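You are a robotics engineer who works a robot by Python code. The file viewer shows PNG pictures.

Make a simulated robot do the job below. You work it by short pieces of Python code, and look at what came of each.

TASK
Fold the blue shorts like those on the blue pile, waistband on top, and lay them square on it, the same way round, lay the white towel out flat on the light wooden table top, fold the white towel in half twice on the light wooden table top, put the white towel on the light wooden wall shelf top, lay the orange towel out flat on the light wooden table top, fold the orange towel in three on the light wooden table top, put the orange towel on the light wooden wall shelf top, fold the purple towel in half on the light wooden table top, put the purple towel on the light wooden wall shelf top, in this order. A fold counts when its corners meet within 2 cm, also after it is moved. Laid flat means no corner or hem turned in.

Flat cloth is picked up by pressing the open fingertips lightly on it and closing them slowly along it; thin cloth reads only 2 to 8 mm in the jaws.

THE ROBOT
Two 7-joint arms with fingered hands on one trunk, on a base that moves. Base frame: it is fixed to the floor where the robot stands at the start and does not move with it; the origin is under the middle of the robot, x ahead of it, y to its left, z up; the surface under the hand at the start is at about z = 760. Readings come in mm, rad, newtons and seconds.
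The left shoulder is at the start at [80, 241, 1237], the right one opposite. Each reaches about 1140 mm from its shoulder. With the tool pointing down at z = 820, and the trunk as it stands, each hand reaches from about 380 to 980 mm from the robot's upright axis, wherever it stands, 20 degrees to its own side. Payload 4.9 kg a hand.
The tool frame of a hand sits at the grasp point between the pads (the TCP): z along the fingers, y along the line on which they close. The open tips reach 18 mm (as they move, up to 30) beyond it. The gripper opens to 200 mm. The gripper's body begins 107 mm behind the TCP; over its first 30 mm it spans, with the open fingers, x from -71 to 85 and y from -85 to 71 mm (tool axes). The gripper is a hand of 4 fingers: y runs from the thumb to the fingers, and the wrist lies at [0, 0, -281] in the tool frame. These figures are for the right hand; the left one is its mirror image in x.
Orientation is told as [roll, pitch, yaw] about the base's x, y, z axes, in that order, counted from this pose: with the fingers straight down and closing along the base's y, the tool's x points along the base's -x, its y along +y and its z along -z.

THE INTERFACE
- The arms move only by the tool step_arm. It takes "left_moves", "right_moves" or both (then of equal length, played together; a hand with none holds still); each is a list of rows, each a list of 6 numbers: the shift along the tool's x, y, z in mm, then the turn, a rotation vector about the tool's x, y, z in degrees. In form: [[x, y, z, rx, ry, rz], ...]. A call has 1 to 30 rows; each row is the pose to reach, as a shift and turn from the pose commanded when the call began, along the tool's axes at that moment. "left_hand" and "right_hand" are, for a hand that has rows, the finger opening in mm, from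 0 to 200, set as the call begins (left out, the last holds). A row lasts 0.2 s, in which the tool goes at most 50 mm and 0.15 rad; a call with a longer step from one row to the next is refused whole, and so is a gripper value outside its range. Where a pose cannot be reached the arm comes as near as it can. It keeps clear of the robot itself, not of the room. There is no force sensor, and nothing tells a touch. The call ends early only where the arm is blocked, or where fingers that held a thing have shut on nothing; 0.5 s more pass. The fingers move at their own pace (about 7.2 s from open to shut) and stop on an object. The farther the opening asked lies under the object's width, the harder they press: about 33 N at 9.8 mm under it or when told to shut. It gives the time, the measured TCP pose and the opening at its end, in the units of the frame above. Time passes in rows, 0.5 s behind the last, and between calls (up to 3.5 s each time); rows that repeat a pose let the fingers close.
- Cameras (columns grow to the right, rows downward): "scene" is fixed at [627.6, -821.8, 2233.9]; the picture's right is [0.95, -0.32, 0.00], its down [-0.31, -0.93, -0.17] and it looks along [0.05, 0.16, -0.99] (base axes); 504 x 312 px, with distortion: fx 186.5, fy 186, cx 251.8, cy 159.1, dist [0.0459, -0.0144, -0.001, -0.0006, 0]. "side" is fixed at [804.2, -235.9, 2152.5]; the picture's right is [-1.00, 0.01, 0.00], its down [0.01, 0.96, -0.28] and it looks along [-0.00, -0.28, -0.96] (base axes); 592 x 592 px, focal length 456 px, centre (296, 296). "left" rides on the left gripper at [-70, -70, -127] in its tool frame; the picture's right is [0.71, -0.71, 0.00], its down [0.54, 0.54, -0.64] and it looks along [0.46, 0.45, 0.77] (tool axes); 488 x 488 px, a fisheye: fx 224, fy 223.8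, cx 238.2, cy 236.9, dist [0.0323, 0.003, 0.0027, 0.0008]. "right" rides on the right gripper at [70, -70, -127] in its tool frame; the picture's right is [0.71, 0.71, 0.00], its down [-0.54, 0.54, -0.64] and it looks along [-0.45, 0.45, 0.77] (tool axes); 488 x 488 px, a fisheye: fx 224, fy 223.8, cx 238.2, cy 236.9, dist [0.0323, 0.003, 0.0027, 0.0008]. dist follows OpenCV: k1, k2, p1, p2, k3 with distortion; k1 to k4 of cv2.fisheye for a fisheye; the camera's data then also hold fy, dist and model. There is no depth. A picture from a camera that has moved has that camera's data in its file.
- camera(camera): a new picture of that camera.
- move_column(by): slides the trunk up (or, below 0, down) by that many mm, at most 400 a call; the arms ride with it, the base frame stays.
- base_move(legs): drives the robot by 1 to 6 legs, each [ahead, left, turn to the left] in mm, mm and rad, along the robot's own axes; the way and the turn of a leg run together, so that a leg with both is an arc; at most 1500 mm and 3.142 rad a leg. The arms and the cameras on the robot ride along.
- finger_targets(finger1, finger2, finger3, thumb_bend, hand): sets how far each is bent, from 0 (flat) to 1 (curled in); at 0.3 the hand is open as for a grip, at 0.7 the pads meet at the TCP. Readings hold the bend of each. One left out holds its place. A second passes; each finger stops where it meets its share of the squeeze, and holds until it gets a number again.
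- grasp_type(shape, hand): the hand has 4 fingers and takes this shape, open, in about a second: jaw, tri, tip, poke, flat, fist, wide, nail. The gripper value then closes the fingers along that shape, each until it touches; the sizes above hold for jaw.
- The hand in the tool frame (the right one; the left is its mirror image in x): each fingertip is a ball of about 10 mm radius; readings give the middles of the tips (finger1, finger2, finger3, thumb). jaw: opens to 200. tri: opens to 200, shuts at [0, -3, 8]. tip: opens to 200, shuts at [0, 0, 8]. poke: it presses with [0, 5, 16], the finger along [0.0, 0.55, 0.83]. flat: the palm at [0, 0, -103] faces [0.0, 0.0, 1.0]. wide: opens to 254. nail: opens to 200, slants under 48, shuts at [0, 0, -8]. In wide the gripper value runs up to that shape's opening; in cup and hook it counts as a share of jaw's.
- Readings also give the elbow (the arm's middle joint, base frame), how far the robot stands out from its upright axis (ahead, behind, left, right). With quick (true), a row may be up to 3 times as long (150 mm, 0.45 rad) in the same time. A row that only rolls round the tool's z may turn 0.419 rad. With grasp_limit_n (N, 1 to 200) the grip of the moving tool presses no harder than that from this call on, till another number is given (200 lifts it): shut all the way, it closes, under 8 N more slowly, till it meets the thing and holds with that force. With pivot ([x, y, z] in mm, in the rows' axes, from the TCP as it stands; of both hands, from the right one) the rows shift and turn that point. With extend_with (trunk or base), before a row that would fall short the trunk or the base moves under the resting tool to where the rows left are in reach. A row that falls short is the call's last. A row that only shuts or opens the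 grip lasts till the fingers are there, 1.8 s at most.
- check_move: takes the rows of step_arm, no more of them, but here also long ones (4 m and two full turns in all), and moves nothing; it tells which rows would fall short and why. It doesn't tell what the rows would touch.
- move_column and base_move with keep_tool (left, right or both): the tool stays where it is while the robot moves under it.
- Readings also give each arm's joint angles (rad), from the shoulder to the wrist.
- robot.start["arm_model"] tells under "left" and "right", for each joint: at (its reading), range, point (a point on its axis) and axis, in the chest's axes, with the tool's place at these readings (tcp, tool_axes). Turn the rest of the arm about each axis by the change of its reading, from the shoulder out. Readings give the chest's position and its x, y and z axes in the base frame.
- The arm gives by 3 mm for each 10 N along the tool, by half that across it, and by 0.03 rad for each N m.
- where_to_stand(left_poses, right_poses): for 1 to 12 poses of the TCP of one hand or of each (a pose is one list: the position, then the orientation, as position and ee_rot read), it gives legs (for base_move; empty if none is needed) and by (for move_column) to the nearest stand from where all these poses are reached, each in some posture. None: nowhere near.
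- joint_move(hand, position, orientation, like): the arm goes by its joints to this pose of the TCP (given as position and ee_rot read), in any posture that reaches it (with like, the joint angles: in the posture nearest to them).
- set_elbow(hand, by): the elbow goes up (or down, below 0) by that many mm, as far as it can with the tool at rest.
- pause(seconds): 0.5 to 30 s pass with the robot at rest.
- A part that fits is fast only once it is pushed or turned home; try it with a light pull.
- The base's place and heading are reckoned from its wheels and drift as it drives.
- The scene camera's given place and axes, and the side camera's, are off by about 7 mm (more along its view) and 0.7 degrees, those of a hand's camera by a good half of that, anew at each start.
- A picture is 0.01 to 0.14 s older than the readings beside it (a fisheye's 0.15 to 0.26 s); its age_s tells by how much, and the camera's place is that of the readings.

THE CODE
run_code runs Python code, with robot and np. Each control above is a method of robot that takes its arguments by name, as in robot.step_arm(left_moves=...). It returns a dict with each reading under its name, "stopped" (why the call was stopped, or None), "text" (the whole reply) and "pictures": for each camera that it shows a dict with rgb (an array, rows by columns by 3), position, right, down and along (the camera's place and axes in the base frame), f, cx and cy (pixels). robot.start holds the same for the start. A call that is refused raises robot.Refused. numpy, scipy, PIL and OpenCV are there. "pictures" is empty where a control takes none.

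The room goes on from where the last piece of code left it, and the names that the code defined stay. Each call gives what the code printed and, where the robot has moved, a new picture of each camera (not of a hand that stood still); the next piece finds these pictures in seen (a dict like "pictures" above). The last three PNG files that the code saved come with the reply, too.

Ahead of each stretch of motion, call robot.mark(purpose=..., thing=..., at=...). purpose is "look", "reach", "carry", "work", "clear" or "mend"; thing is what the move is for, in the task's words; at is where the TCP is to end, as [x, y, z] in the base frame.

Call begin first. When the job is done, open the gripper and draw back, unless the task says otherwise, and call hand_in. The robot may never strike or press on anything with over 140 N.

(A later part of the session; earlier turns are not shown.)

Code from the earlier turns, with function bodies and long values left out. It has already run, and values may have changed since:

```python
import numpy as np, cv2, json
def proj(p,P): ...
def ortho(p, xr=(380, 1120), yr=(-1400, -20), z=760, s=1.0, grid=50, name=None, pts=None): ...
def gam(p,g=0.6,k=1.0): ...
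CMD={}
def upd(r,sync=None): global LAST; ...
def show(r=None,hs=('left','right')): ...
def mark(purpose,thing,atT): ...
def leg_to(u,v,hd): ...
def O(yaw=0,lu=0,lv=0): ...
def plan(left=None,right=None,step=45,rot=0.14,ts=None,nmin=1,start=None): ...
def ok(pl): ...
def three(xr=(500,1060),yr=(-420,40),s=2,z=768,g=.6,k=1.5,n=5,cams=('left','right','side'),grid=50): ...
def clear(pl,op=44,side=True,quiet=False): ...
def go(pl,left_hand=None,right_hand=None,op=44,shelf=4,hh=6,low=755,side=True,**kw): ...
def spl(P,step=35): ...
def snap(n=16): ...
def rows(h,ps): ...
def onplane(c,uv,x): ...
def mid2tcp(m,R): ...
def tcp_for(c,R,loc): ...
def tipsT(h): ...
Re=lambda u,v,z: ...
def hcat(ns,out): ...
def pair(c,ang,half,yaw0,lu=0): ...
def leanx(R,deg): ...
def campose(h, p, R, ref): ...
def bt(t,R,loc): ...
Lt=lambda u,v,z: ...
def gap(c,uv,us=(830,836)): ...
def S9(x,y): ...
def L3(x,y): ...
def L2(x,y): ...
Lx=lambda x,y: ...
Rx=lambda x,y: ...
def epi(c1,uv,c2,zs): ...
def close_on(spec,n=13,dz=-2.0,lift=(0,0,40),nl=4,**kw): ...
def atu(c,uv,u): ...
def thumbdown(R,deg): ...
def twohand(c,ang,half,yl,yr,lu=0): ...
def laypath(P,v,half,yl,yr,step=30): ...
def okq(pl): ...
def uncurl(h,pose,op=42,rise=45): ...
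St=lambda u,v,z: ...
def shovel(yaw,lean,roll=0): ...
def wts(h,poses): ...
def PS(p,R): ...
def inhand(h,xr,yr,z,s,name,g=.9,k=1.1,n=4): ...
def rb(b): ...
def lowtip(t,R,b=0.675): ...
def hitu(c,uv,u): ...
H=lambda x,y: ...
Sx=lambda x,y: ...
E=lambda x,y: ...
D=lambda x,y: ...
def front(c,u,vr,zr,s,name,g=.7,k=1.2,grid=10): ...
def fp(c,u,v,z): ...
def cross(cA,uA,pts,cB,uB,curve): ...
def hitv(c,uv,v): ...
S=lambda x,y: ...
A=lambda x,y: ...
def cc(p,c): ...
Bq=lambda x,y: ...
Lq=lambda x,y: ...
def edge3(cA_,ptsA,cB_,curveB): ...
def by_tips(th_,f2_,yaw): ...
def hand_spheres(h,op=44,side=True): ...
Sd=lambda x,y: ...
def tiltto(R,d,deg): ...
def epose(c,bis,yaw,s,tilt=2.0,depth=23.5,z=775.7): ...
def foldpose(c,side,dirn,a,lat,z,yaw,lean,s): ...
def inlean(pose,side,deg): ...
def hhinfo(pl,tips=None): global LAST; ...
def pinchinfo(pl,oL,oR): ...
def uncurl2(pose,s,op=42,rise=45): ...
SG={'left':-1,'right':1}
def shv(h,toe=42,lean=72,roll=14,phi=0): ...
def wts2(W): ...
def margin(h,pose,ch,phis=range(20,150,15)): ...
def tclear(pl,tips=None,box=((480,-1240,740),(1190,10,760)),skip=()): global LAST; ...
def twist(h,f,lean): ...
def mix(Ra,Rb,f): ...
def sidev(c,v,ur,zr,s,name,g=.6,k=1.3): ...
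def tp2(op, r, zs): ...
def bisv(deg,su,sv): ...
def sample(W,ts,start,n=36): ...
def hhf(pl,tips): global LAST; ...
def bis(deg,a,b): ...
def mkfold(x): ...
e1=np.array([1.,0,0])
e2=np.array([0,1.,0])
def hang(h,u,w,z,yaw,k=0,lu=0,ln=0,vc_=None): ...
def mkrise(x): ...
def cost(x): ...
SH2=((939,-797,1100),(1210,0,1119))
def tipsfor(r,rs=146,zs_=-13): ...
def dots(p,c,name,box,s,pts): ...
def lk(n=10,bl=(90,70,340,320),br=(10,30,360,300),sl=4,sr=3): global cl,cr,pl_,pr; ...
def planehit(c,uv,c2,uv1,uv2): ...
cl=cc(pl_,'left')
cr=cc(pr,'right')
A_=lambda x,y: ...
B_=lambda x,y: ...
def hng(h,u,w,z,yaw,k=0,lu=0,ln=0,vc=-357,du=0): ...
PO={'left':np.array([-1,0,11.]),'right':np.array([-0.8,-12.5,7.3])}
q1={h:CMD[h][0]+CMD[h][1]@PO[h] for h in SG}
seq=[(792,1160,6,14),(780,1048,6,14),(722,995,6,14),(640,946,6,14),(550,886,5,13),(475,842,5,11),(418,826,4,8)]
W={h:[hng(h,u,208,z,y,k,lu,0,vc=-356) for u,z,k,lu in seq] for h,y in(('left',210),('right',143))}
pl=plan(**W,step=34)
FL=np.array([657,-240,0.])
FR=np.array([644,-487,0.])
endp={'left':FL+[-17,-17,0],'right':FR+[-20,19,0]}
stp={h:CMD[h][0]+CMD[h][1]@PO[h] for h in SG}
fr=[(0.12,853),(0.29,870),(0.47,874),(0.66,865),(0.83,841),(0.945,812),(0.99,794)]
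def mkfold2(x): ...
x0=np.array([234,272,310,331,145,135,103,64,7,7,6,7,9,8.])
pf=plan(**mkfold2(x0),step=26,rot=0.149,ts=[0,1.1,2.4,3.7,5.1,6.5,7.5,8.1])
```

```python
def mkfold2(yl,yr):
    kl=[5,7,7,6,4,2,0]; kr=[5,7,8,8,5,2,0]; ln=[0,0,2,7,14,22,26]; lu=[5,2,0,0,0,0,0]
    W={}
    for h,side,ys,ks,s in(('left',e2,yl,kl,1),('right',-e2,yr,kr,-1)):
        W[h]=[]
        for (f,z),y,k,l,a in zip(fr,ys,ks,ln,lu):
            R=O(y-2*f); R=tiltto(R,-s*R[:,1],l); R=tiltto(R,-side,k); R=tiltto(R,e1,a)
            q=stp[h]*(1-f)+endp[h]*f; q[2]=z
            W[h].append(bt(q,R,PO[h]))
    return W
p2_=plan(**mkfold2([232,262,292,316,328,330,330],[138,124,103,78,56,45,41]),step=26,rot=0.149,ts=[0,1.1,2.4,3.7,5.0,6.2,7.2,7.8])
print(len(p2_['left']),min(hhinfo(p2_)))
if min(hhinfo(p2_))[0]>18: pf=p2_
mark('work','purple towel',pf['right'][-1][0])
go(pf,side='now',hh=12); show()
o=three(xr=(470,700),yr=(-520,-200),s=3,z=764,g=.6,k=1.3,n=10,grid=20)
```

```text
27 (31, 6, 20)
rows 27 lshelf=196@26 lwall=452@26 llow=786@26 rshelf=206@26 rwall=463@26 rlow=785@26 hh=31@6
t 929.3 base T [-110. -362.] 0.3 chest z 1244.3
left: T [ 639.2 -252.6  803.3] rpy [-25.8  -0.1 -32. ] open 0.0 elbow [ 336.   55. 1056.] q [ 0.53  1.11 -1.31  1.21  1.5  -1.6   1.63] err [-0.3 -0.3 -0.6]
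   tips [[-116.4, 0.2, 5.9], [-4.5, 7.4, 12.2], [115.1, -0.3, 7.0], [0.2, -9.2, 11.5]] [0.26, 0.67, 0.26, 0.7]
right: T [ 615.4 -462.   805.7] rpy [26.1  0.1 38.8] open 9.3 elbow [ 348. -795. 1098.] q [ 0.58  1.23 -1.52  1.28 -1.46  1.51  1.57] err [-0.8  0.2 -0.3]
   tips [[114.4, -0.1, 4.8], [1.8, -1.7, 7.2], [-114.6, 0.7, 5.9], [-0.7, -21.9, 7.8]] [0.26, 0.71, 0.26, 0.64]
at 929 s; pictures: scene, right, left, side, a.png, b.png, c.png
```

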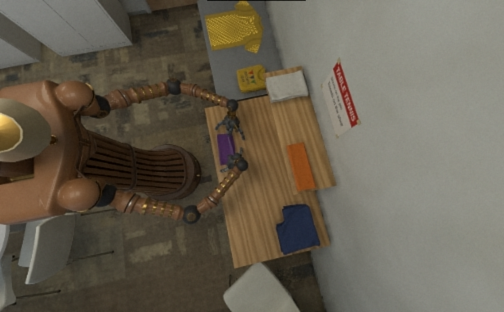

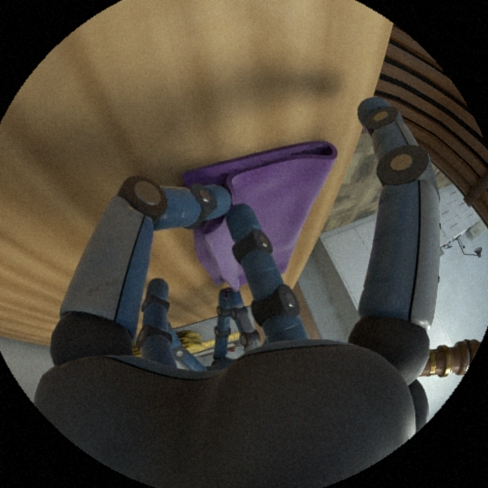

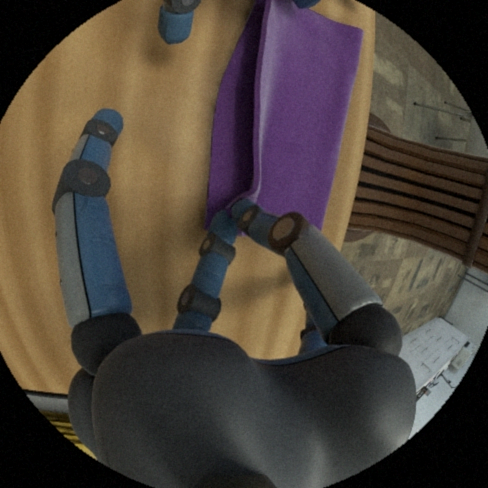

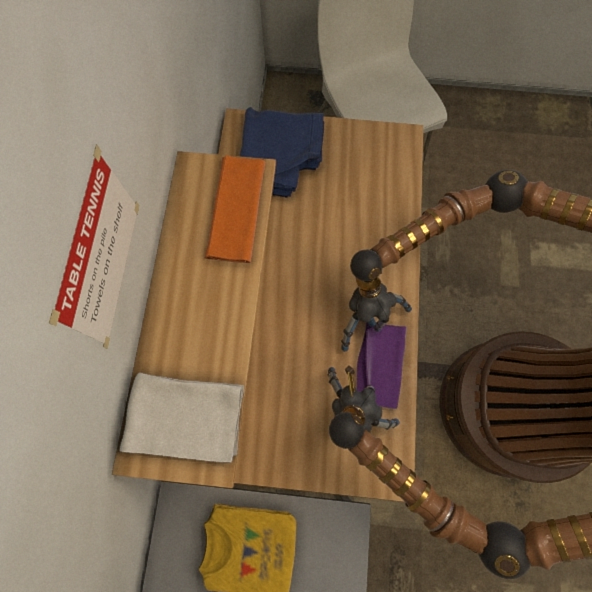

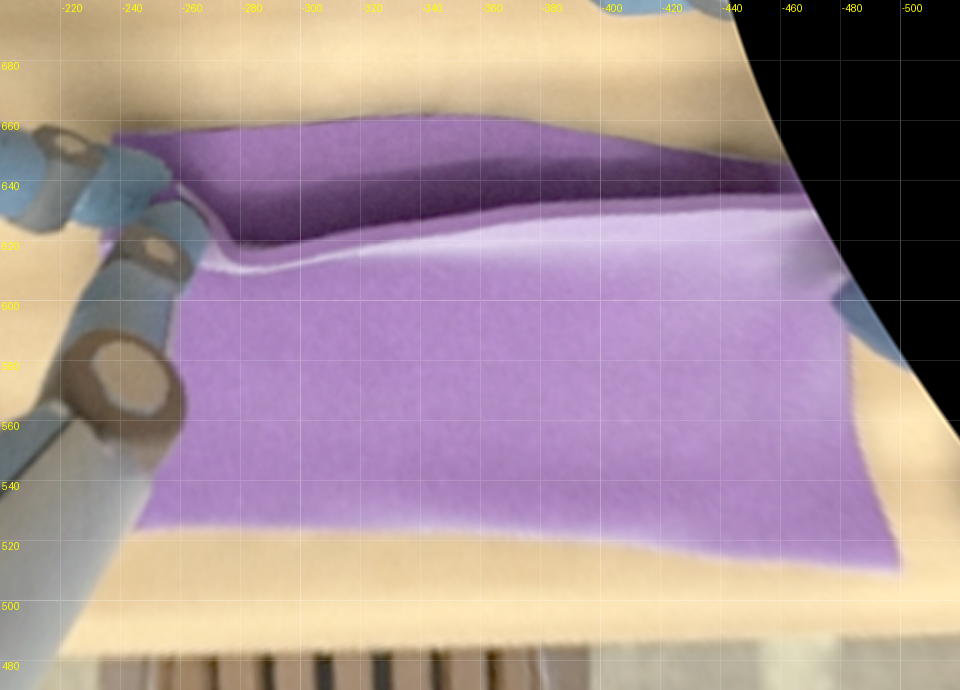

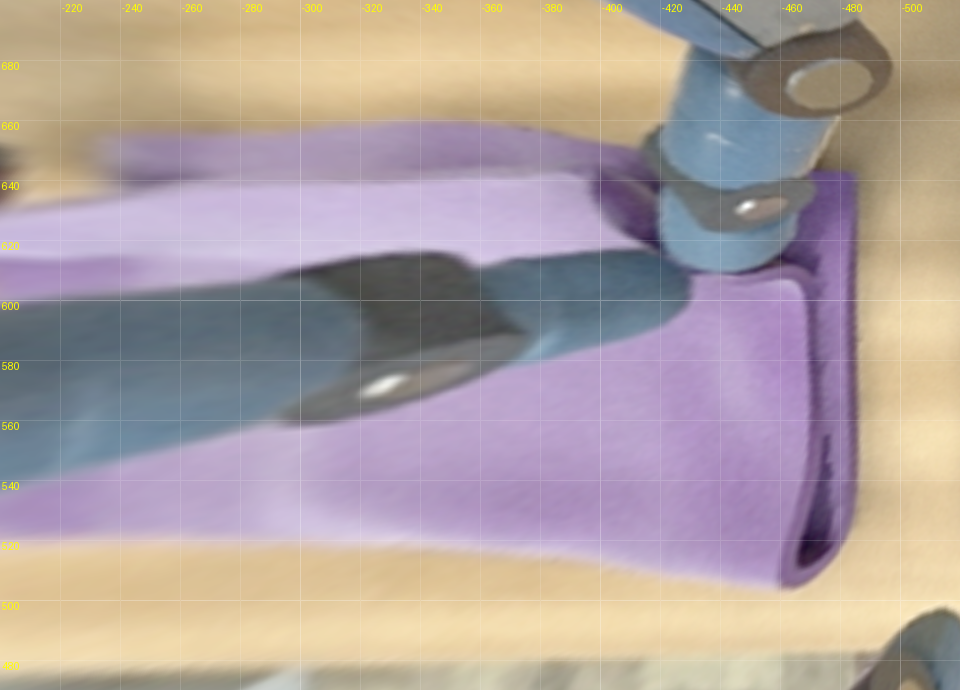

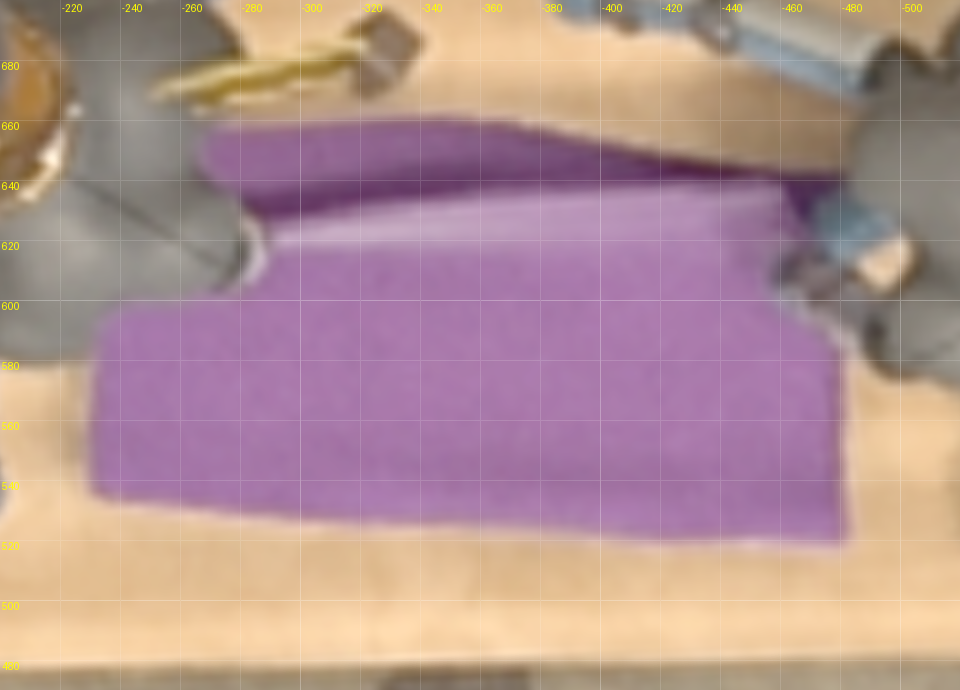

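```python
lk(24,(185,160,295,260),(165,130,345,310),9,5.5)
print(cl['position'],cr['position'],tipsT('left'),tipsT('right'))
sidev(cr,-482,(495,665),(750,820),6,'c.png')
```

```text
[ 696.65000028 -297.59528532  953.39754346] [ 635.1387293  -594.00440179  888.77347685] [[ 736.6 -316.3  798.1]
 [ 643.8 -253.8  789.1]
 [ 539.9 -194.4  796.9]
 [ 632.  -263.8  796.9]] [[ 525.1 -532.2  801.6]
 [ 613.  -461.8  798.5]
 [ 702.7 -387.6  800.5]
 [ 626.1 -474.2  789.1]]
at 929 s; pictures: a.png, b.png, c.png
```

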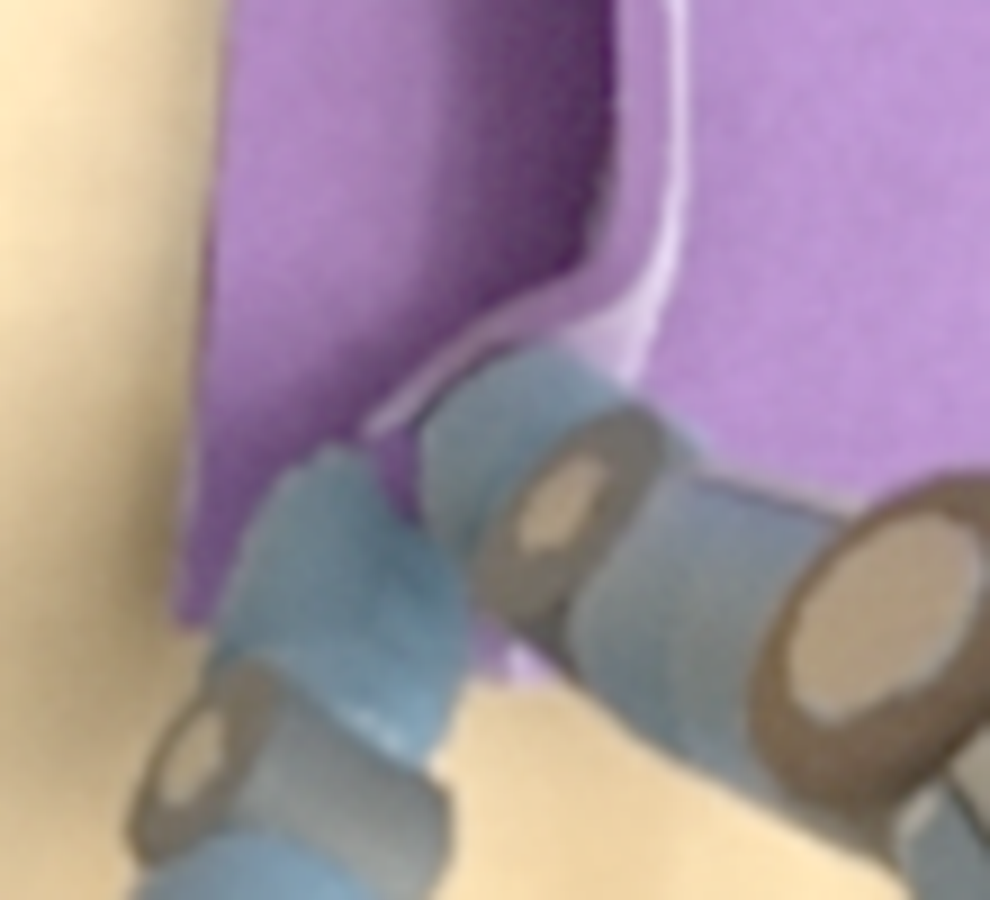

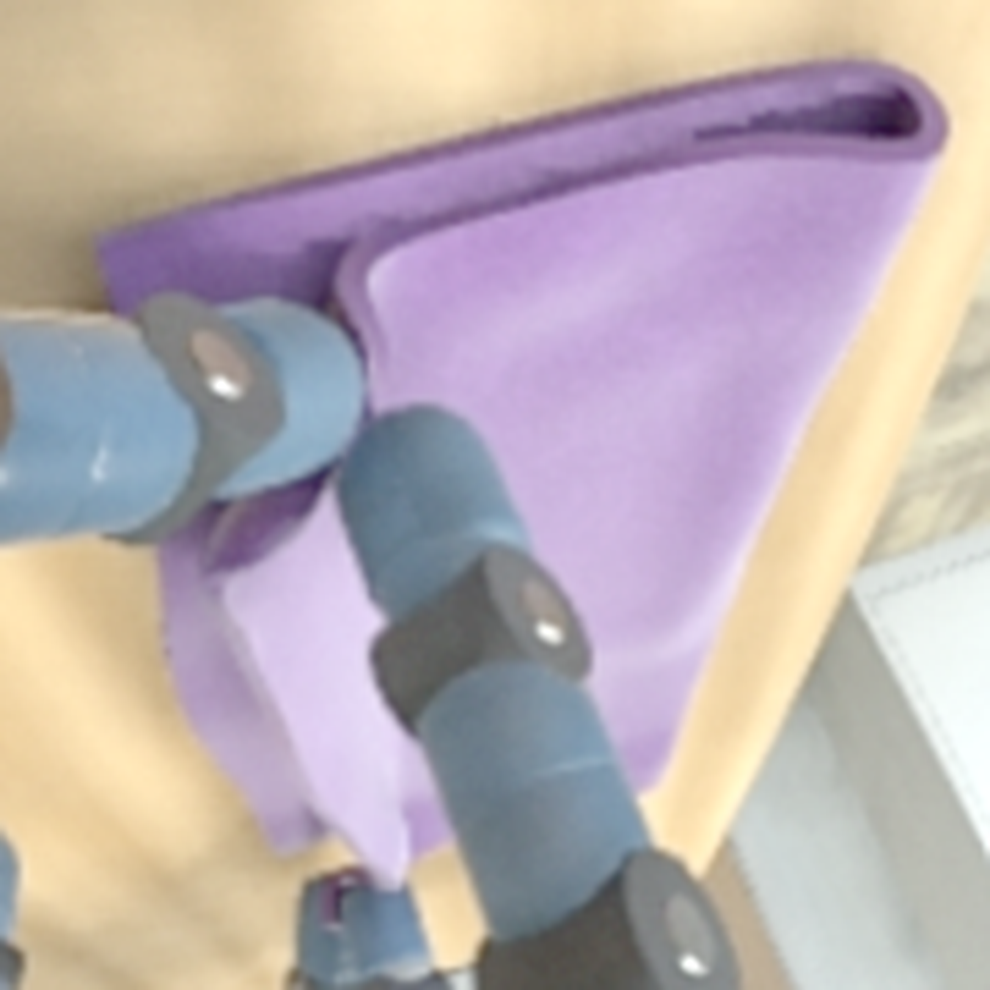

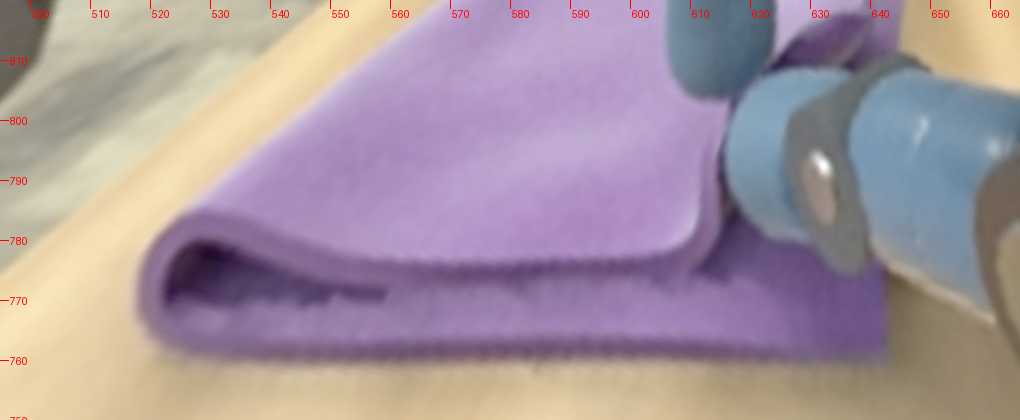

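```python
PO={'left':np.array([-2,-0.9,11.8]),'right':np.array([0.5,-11.8,7.5])}
q={h:CMD[h][0]+CMD[h][1]@PO[h] for h in SG}; print(q)
def cor(h,y,l): 
    s=1 if h=='left' else -1; R=O(y); return tiltto(R,-s*R[:,1],l)
W={'left':[bt(q['left']+[5,-1,-4],cor('left',324,34),PO['left']),bt(q['left']+[8,-1,-11],cor('left',321,42),PO['left'])],
   'right':[bt(q['right']+[6,-3.5,-4],cor('right',41,34),PO['right']),bt(q['right']+[10.5,-6,-11.5],cor('right',43,42),PO['right'])]}
pl=plan(**W,step=5,rot=0.08); print(tclear(pl))
go(pl,side='now',hh=12); show(); print(tipsT('left'),tipsT('right'))
lk(16,(165,130,325,290),(165,130,345,310),6,5.5)
sidev(cr,-482,(495,665),(750,820),6,'c.png')
```

```text
{'left': array([ 638.01407583, -258.46324402,  793.6754988 ]), 'right': array([ 620.47868568, -468.18154503,  794.12710099])}
{'left': [(19, 13), (16, 13), (13, 13), (9, 13), (6, 12)], 'right': [(18, 27), (16, 27), (13, 27), (8, 27), (6, 27)]}
rows 5 lshelf=154@4 lwall=389@4 llow=772@4 rshelf=162@4 rwall=400@4 rlow=772@4 hh=48@4
t 930.8 base T [-110. -362.] 0.3 chest z 1244.3
left: T [ 650.3 -251.4  790.9] rpy [-42.   -0.2 -38.8] open 0.0 elbow [ 363.   -7. 1065.] q [ 0.36  1.12 -1.2   0.75  1.69 -1.73  1.24] err [0.5 0.1 0.1]
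   tips [[-116.4, 0.2, 5.9], [-4.5, 7.4, 12.2], [115.1, -0.3, 7.0], [0.2, -9.2, 11.5]] [0.26, 0.68, 0.26, 0.7]
right: T [ 627.9 -471.3  795.5] rpy [41.8 -0.1 42.7] open 9.6 elbow [ 364. -745. 1082.] q [ 0.46  1.19 -1.43  0.88 -1.27  1.67  1.24] err [-0.9 -0.2 -0.6]
   tips [[112.9, 1.0, 6.8], [1.8, -1.7, 7.2], [-112.9, -0.8, 6.4], [-0.2, -22.4, 5.6]] [0.28, 0.71, 0.28, 0.64]
[[ 738.6 -327.4  786.7]
 [ 652.2 -256.3  776.9]
 [ 557.6 -183.   785.6]
 [ 641.1 -262.6  788.5]] [[ 541.4 -544.1  790.9]
 [ 624.2 -469.9  789. ]
 [ 708.3 -392.   790.4]
 [ 636.9 -480.7  776.4]]
at 931 s; pictures: scene, right, left, side, a.png, b.png, c.png
```

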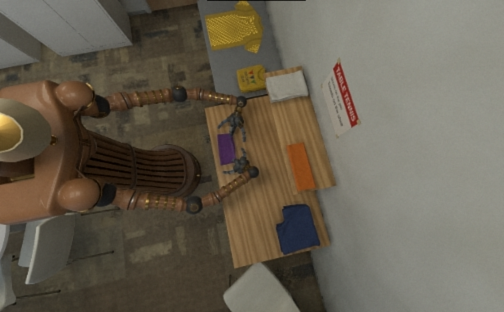

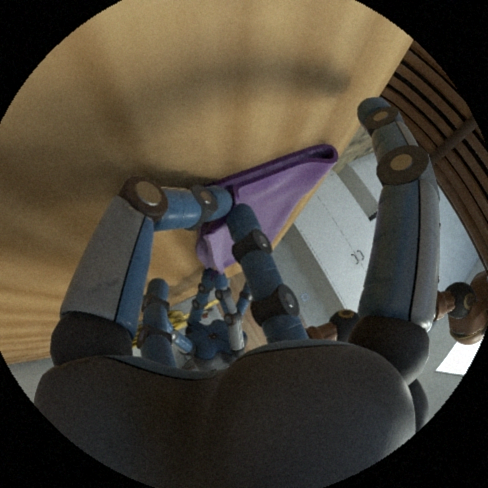

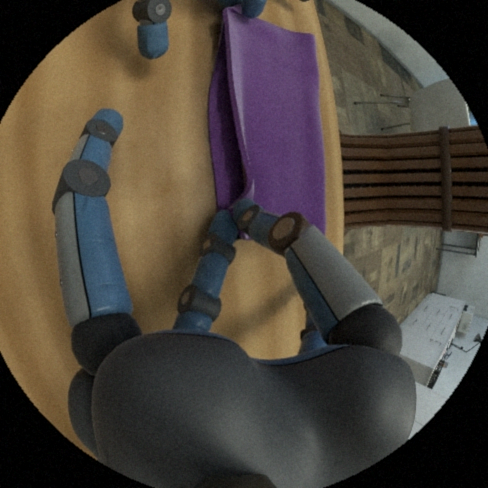

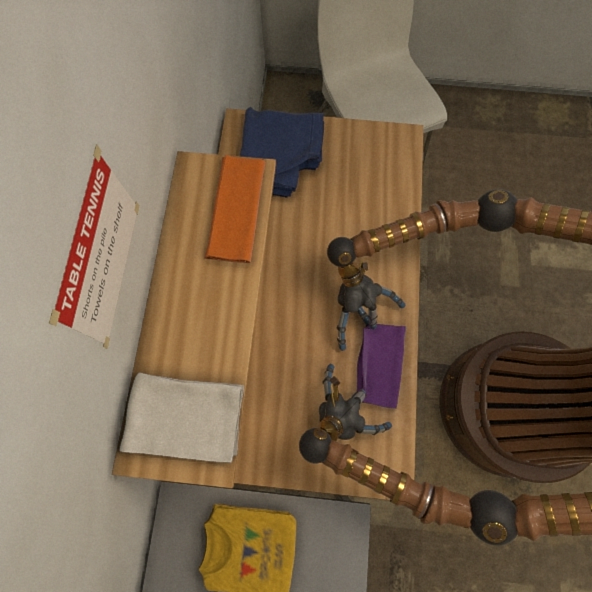

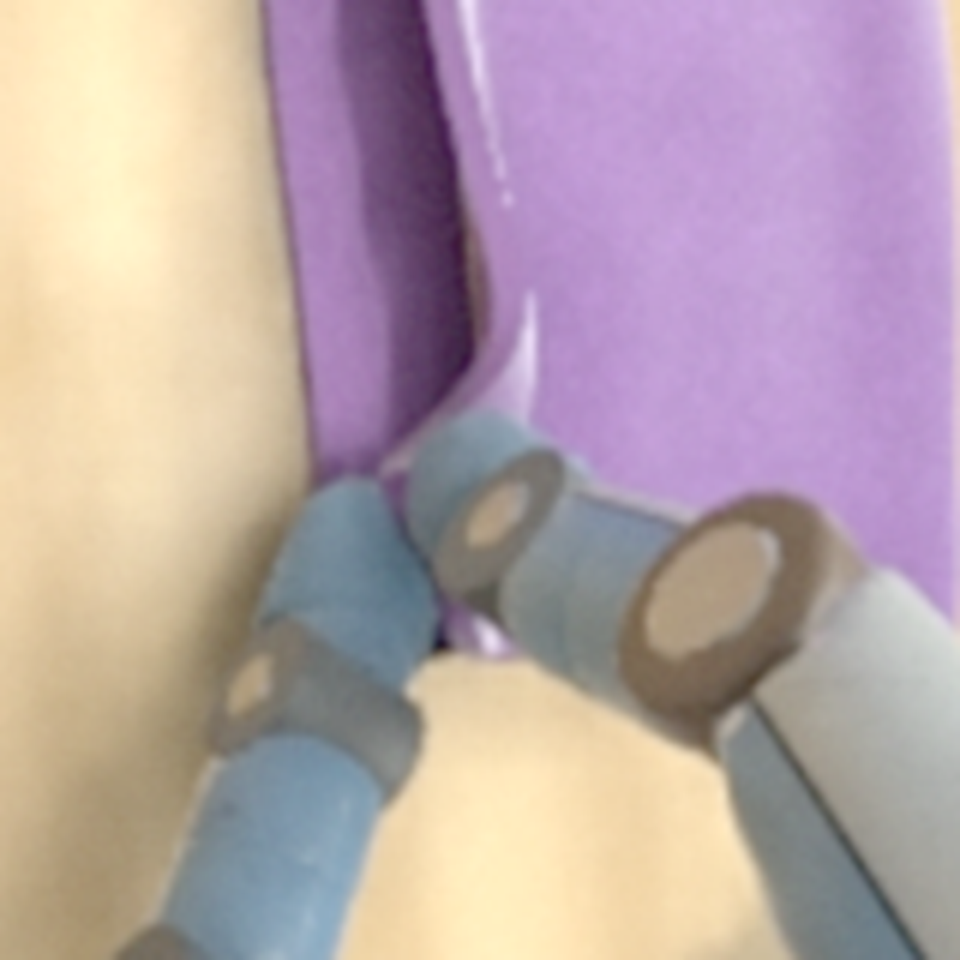

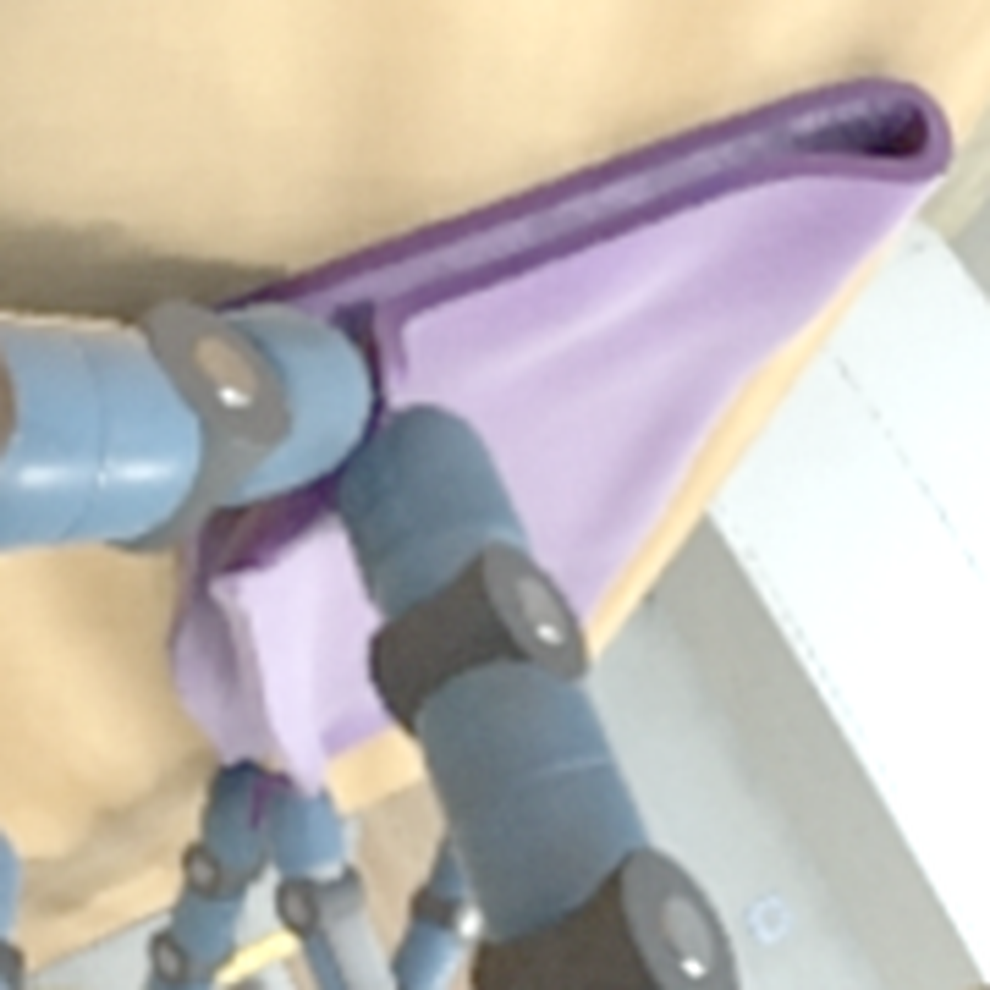

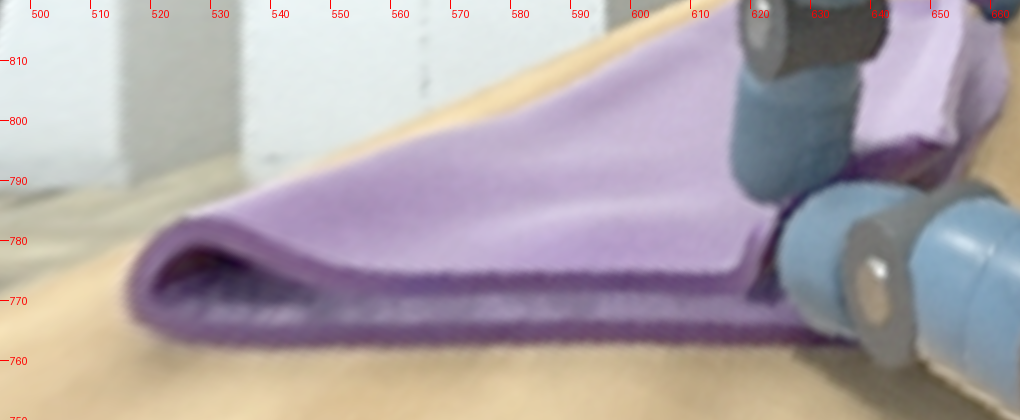

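```python
pl={}
for h,s,y in(('left',1,321),('right',-1,43)):
    p,R=CMD[h]; yv=R[:,1]*s; yh=np.array([yv[0],yv[1],0]); yh/=np.linalg.norm(yh); sl=-yv[2]; out=[]
    for i in range(6):
        a=min((i+1)*2.8,15); out.append((p+yh*a*0.75+[0,0,1.5+a*sl+0.6*(i+1)],R))
    q_=out[-1][0]
    for b,dz,l in((4,9,38),(6,22,31),(6,34,24),(5,40,19)): out.append((q_+yh*b+[0,0,dz],cor(h,y,l)))
    pl[h]=out
mark('clear','purple towel',pl['right'][-1][0])
go(pl,left_hand=30,right_hand=30,op=30,side=True,hh=5); show()
o=three(xr=(500,690),yr=(-520,-200),s=3.2,z=765,g=.6,k=1.3,n=14,grid=20)
```

```text
rows 10 lshelf=139@6 lwall=382@5 llow=764@0 rshelf=148@5 rwall=392@5 rlow=769@0 hh=32@0
t 933.4 base T [-110. -362.] 0.3 chest z 1244.6
left: T [ 660.3 -238.9  845.2] rpy [-18.8   0.1 -38.8] open 30.7 elbow [ 358.   49. 1100.] q [ 0.49  1.22 -1.34  1.2   1.48 -1.65  1.56] err [ 0.2  0.  -0.8]
   tips [[-145.9, 0.0, -13.4], [0.1, 24.6, 7.7], [146.1, -0.2, -12.9], [-0.2, -24.9, 8.8]] [0.0, 0.64, 0.0, 0.64]
right: T [ 639.6 -483.7  850.5] rpy [18.9  0.1 42.9] open 28.8 elbow [ 361. -795. 1142.] q [ 0.56  1.34 -1.53  1.29 -1.48  1.55  1.54] err [-0.3 -0.8 -0.7]
   tips [[145.7, 0.1, -14.4], [-0.3, 24.0, 9.0], [-146.0, 0.0, -14.0], [0.0, -24.3, 8.9]] [0.0, 0.64, 0.0, 0.64]
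at 933 s; pictures: scene, right, left, side, a.png, b.png, c.png
```

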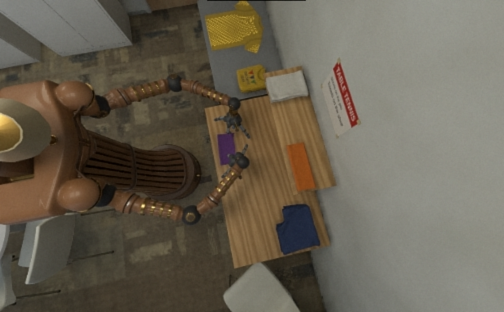

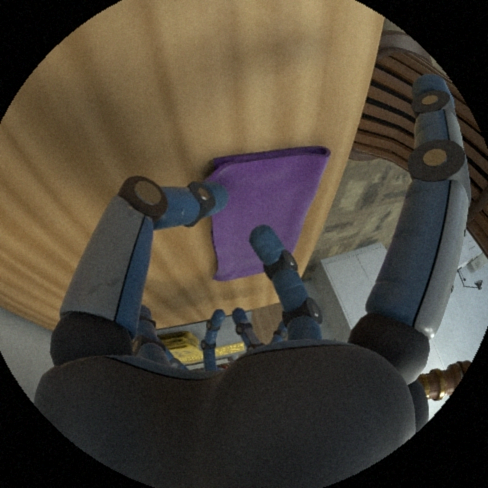

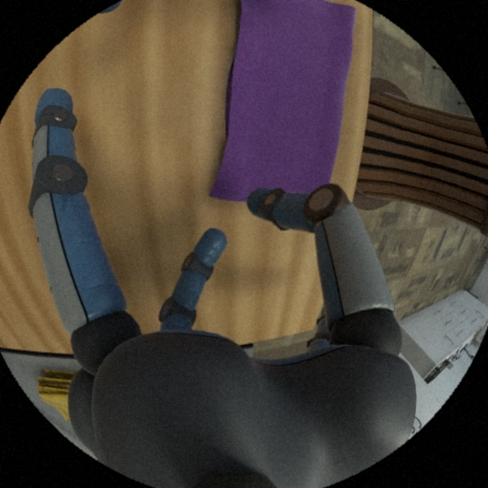

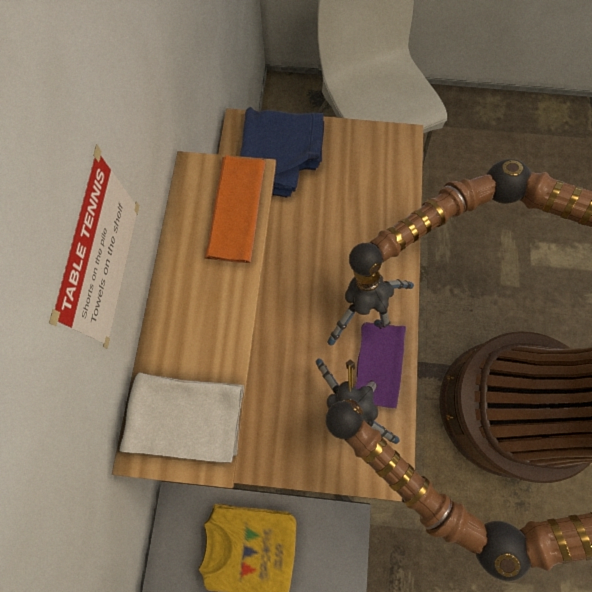

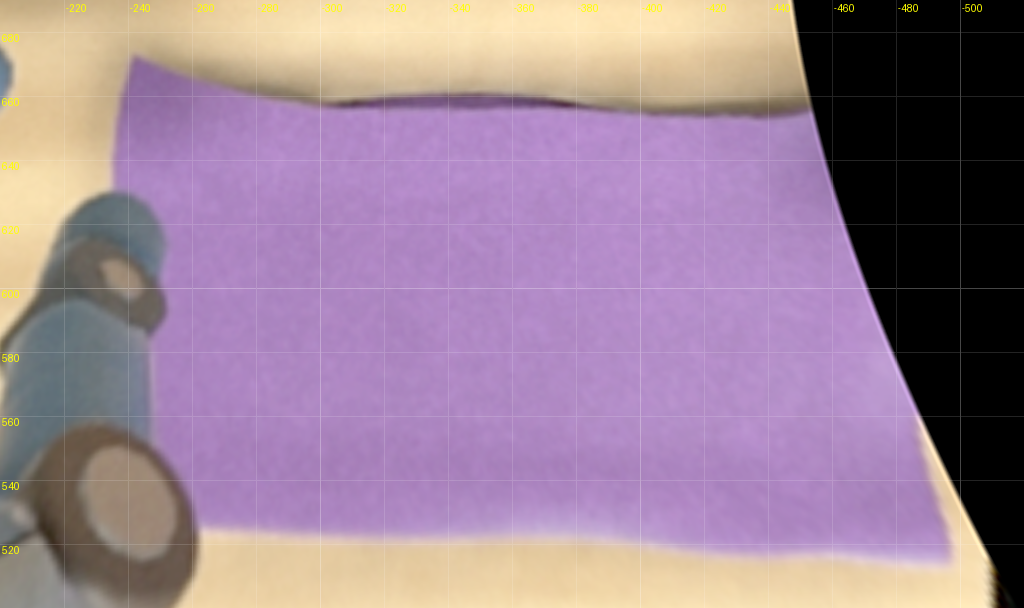

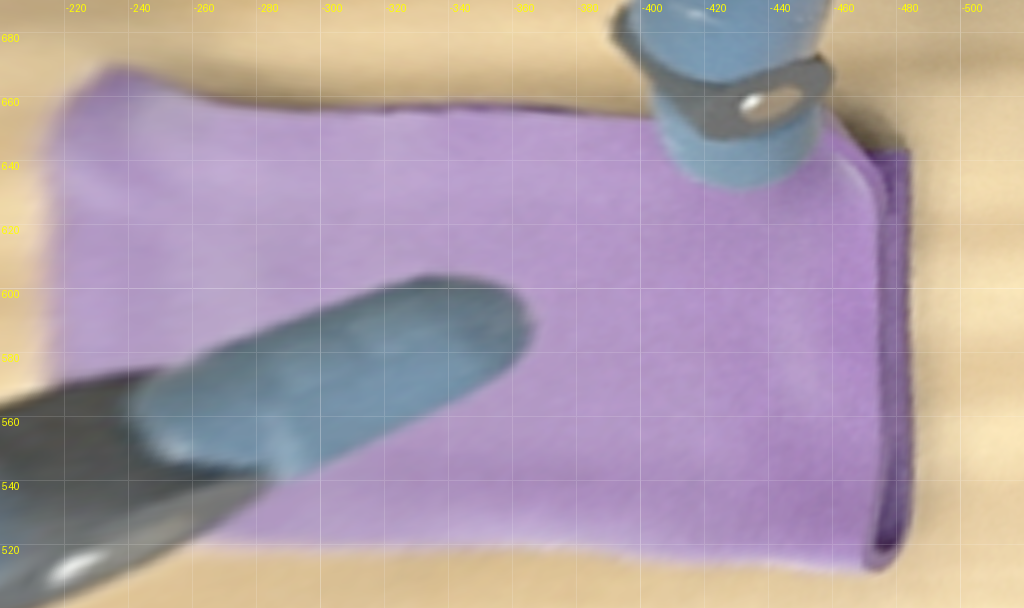

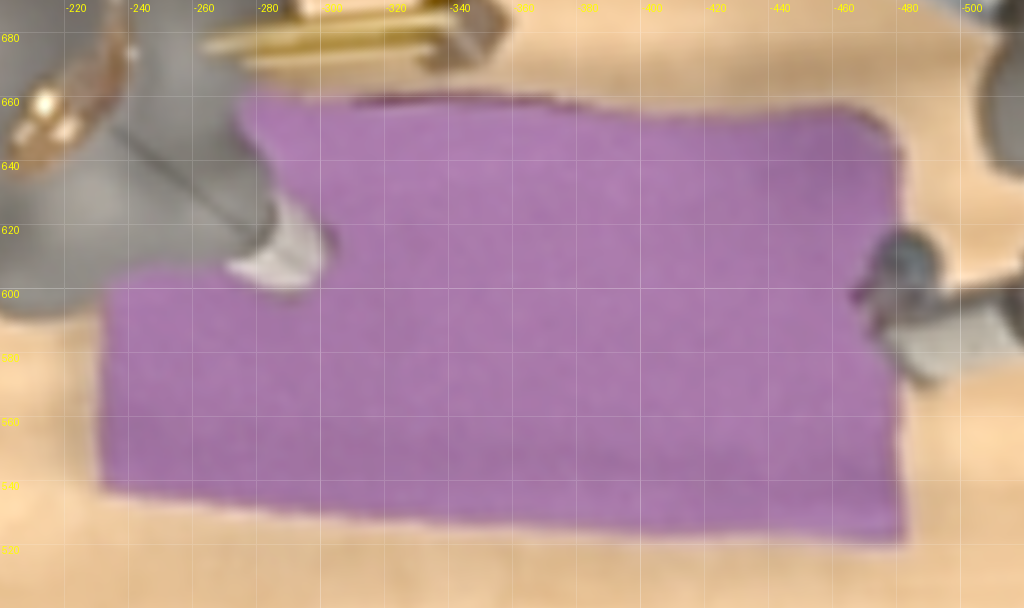

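```python
lk(30,(190,165,260,215),(195,135,265,195),14,14)
cs=snap(30); ortho(gam(cs,0.6,1.3),(620,690),(-510,-430),770,12,10,'c.png');
print(cl['position'],cr['position'])
A_=lambda x,y:(190+x/14,165+y/14); B_=lambda x,y:(195+x/14,135+y/14)
print('old lower L px',(proj(cl,np.array([655.5,-238,763]))-[190,165])*14,'lower R px',(proj(cr,np.array([643,-484,763]))-[195,135])*14)
```

```text
[ 700.80320094 -304.81919251  993.07168062] [ 660.84034528 -605.77120061  947.13430032]
old lower L px [470.19391424 463.60189643] lower R px [247.32548653 311.70303897]
at 933 s; pictures: a.png, b.png, c.png
```

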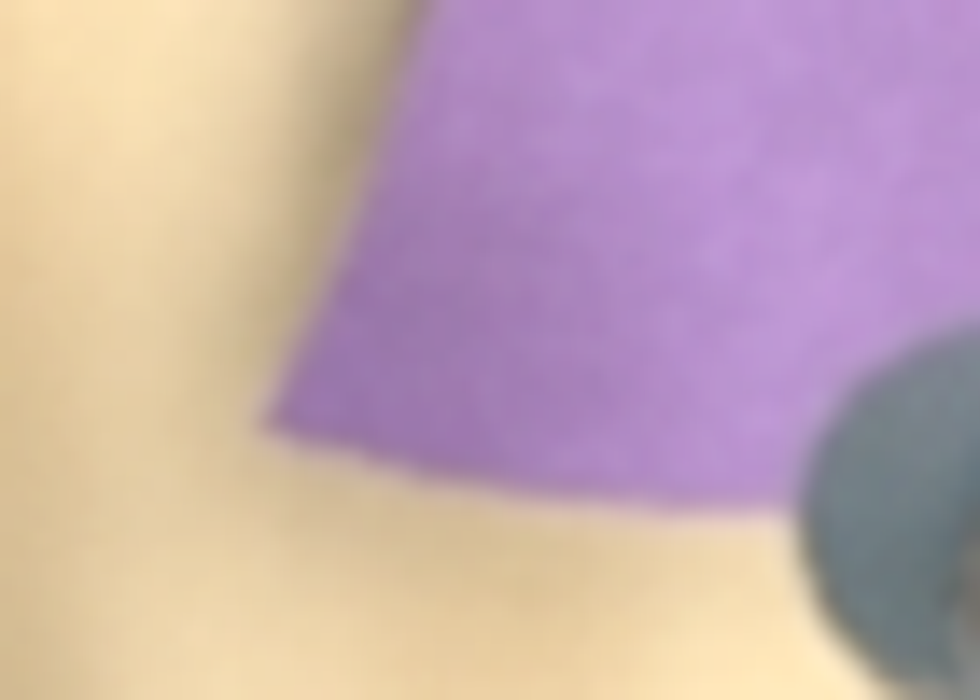

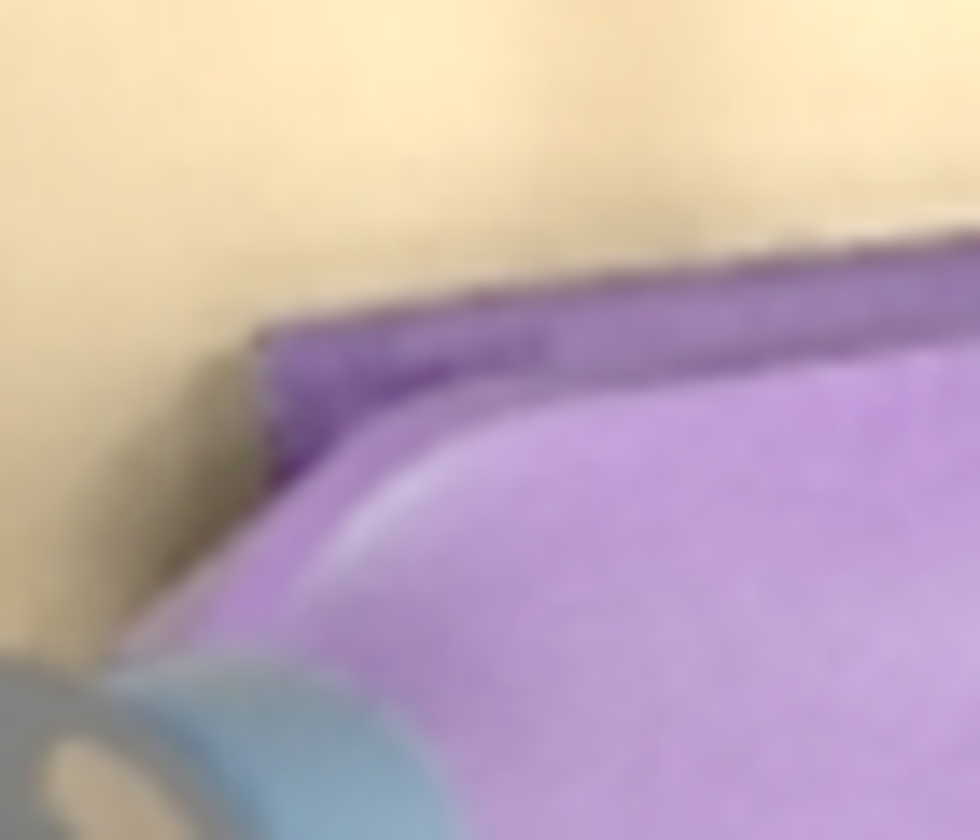

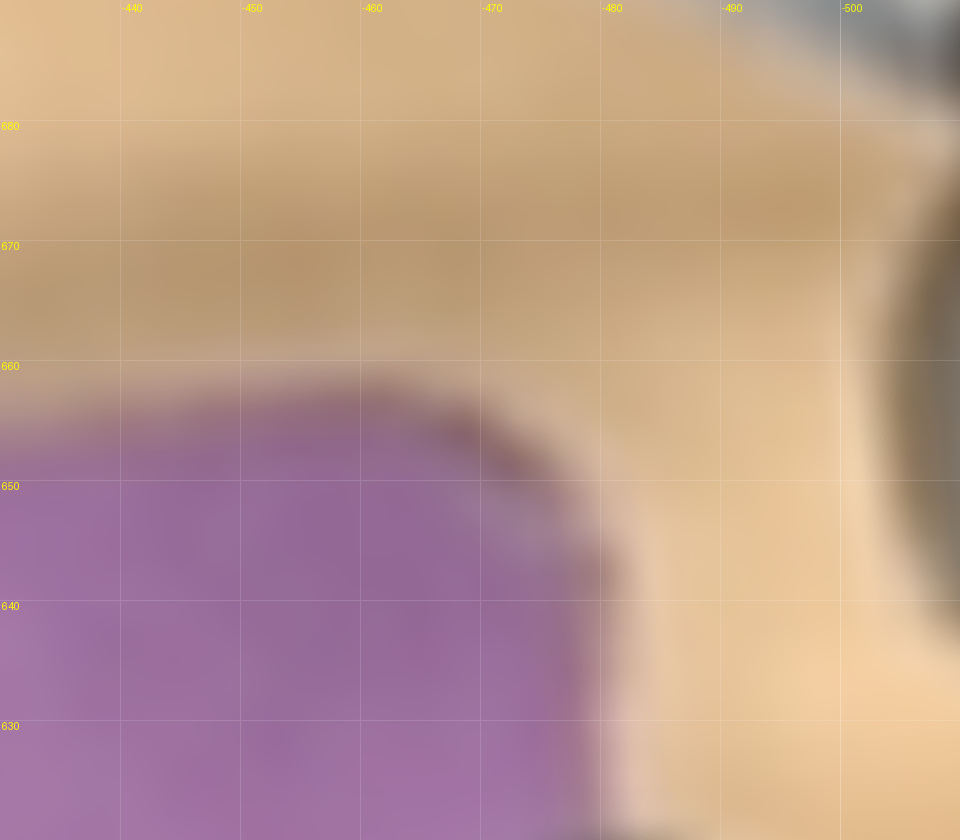

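```python
LT={'left':np.array([0,32,8.]),'right':np.array([0,-32,8.])}
RRp=cor('right',38,23); RD={'left':cor('left',333,25),'right':cor('right',29,25)}
pa=[(640,-462,812),(633,-455,789),(642,-464,784.5),(651,-472,783.5)]
pr_=plan(right=[bt(t,RRp,LT['right']) for t in pa],step=12,ts=[0,3,5.2,6.8,8.2])['right']
e=np.array([653,-474,771.5]); pr_+=[bt(e+[0,0,dz],RRp,LT['right']) for dz in(6,1,0,0,0,6,18)]
lp={'left':np.array([547,-266,783.]),'right':np.array([533,-455,783.])}
pr_+=plan(right=[bt((625,-470,812),mix(RRp,RD['right'],.4),LT['right']),bt(lp['right']+[8,0,26],RD['right'],LT['right']),bt(lp['right']+[0,0,18],RD['right'],LT['right'])],start={'right':pr_[-1]},step=22)['right']
pl={'right':pr_}; pl['left']=plan(left=[bt((600,-245,826),mix(CMD['left'][1],RD['left'],.7),LT['left']),bt(lp['left']+[0,0,18],RD['left'],LT['left'])],nmin=len(pr_))['left']
print([x[0] for x in hhinfo(pl,tipsfor(32))],[min(v) for v in tclear(pl,tipsfor(32),skip=(26,27)).values()])
assert min(hhinfo(pl,tipsfor(32)))[0]>10
mark('work','purple towel',pr_[-1][0])
go(pl,left_hand=44,right_hand=44,side='now',hh=10); show()
o=three(xr=(500,690),yr=(-520,-200),s=3.2,z=765,g=.6,k=1.3,n=14,grid=20)
```

```text
[41, 35, 28, 21, 17, 16, 19, 19, 19, 21, 25, 28, 32, 35, 42, 45, 46, 48, 49, 49, 50, 48, 41, 32, 19, 6, -1, 2, 4] [(26, 25), (31, 13)]
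Traceback (most recent call last):
  File "code378", line 10, in <module>
    assert min(hhinfo(pl,tipsfor(32)))[0]>10
           ^^^^^^^^^^^^^^^^^^^^^^^^^^^^^^^^^
AssertionError
at 933 s; pictures: none, as the robot has not moved
```

```python
print(hhinfo(pl,tipsfor(32))[-4:])
RD={'left':cor('left',338,26),'right':cor('right',23,26)}
lp={'left':np.array([547,-262,783.]),'right':np.array([533,-458,783.])}
pr_=pr_[:[i for i,p_ in enumerate(pr_) if np.allclose(p_[0],bt(e+[0,0,18],RRp,LT['right'])[0])][0]+1]
pr_+=plan(right=[bt((625,-474,812),mix(RRp,RD['right'],.5),LT['right']),bt(lp['right']+[10,-2,26],RD['right'],LT['right']),bt(lp['right']+[0,0,18],RD['right'],LT['right'])],start={'right':pr_[-1]},step=22)['right']
pl={'right':pr_}; pl['left']=plan(left=[bt((600,-243,826),mix(CMD['left'][1],RD['left'],.7),LT['left']),bt(lp['left']+[0,0,18],RD['left'],LT['left'])],nmin=len(pr_))['left']
print(hhinfo(pl,tipsfor(32)))
assert min(hhinfo(pl,tipsfor(32)))[0]>10
mark('work','purple towel',pr_[-1][0])
go(pl,left_hand=44,right_hand=44,side='now',hh=10); show()
o=three(xr=(500,690),yr=(-520,-200),s=3.2,z=765,g=.6,k=1.3,n=14,grid=20)
```

```text
[(6, 6, 20), (-1, 6, 20), (2, 6, 20), (4, 6, 20)]
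[(42, 6, 20), (36, 6, 20), (29, 6, 20), (23, 6, 20), (20, 6, 20), (20, 6, 20), (22, 6, 20), (24, 6, 19), (25, 6, 19), (27, 6, 19), (30, 6, 19), (33, 6, 19), (37, 6, 19), (39, 6, 19), (46, 6, 19), (50, 6, 19), (51, 6, 18), (52, 6, 18), (54, 6, 18), (53, 6, 19), (50, 6, 19), (52, 6, 20), (52, 6, 20), (52, 6, 20), (49, 6, 20), (43, 6, 20), (37, 6, 20), (33, 6, 20), (31, 6, 20), (30, 6, 20)]
rows 30 lshelf=181@0 lwall=415@0 llow=801@29 rshelf=194@20 rwall=435@20 rlow=770@18 hh=20@5
t 939.9 base T [-110. -362.] 0.3 chest z 1244.7
left: T [ 537.5 -285.5  821.7] rpy [-25.8  -0.1 -22. ] open 44.5 elbow [ 278.  108. 1013.] q [ 0.73  1.01 -1.39  1.68  1.42 -1.57  2.06] err [-0.  -0.1 -0.5]
   tips [[-145.9, 0.0, -13.4], [-0.3, 32.2, 8.3], [146.1, -0.2, -12.9], [0.1, -32.6, 7.9]] [0.0, 0.61, 0.0, 0.61]
right: T [ 522.7 -434.9  821.9] rpy [25.9 -0.2 22.7] open 44.2 elbow [ 293. -862. 1075.] q [ 0.79  1.18 -1.59  1.74 -1.57  1.38  2.09] err [-0.5 -0.2 -0.3]
   tips [[145.7, 0.1, -14.4], [-0.3, 31.9, 7.8], [-146.0, 0.0, -14.0], [-0.6, -32.2, 7.7]] [0.0, 0.61, 0.0, 0.61]
at 940 s; pictures: scene, right, left, side, a.png, b.png, c.png
```

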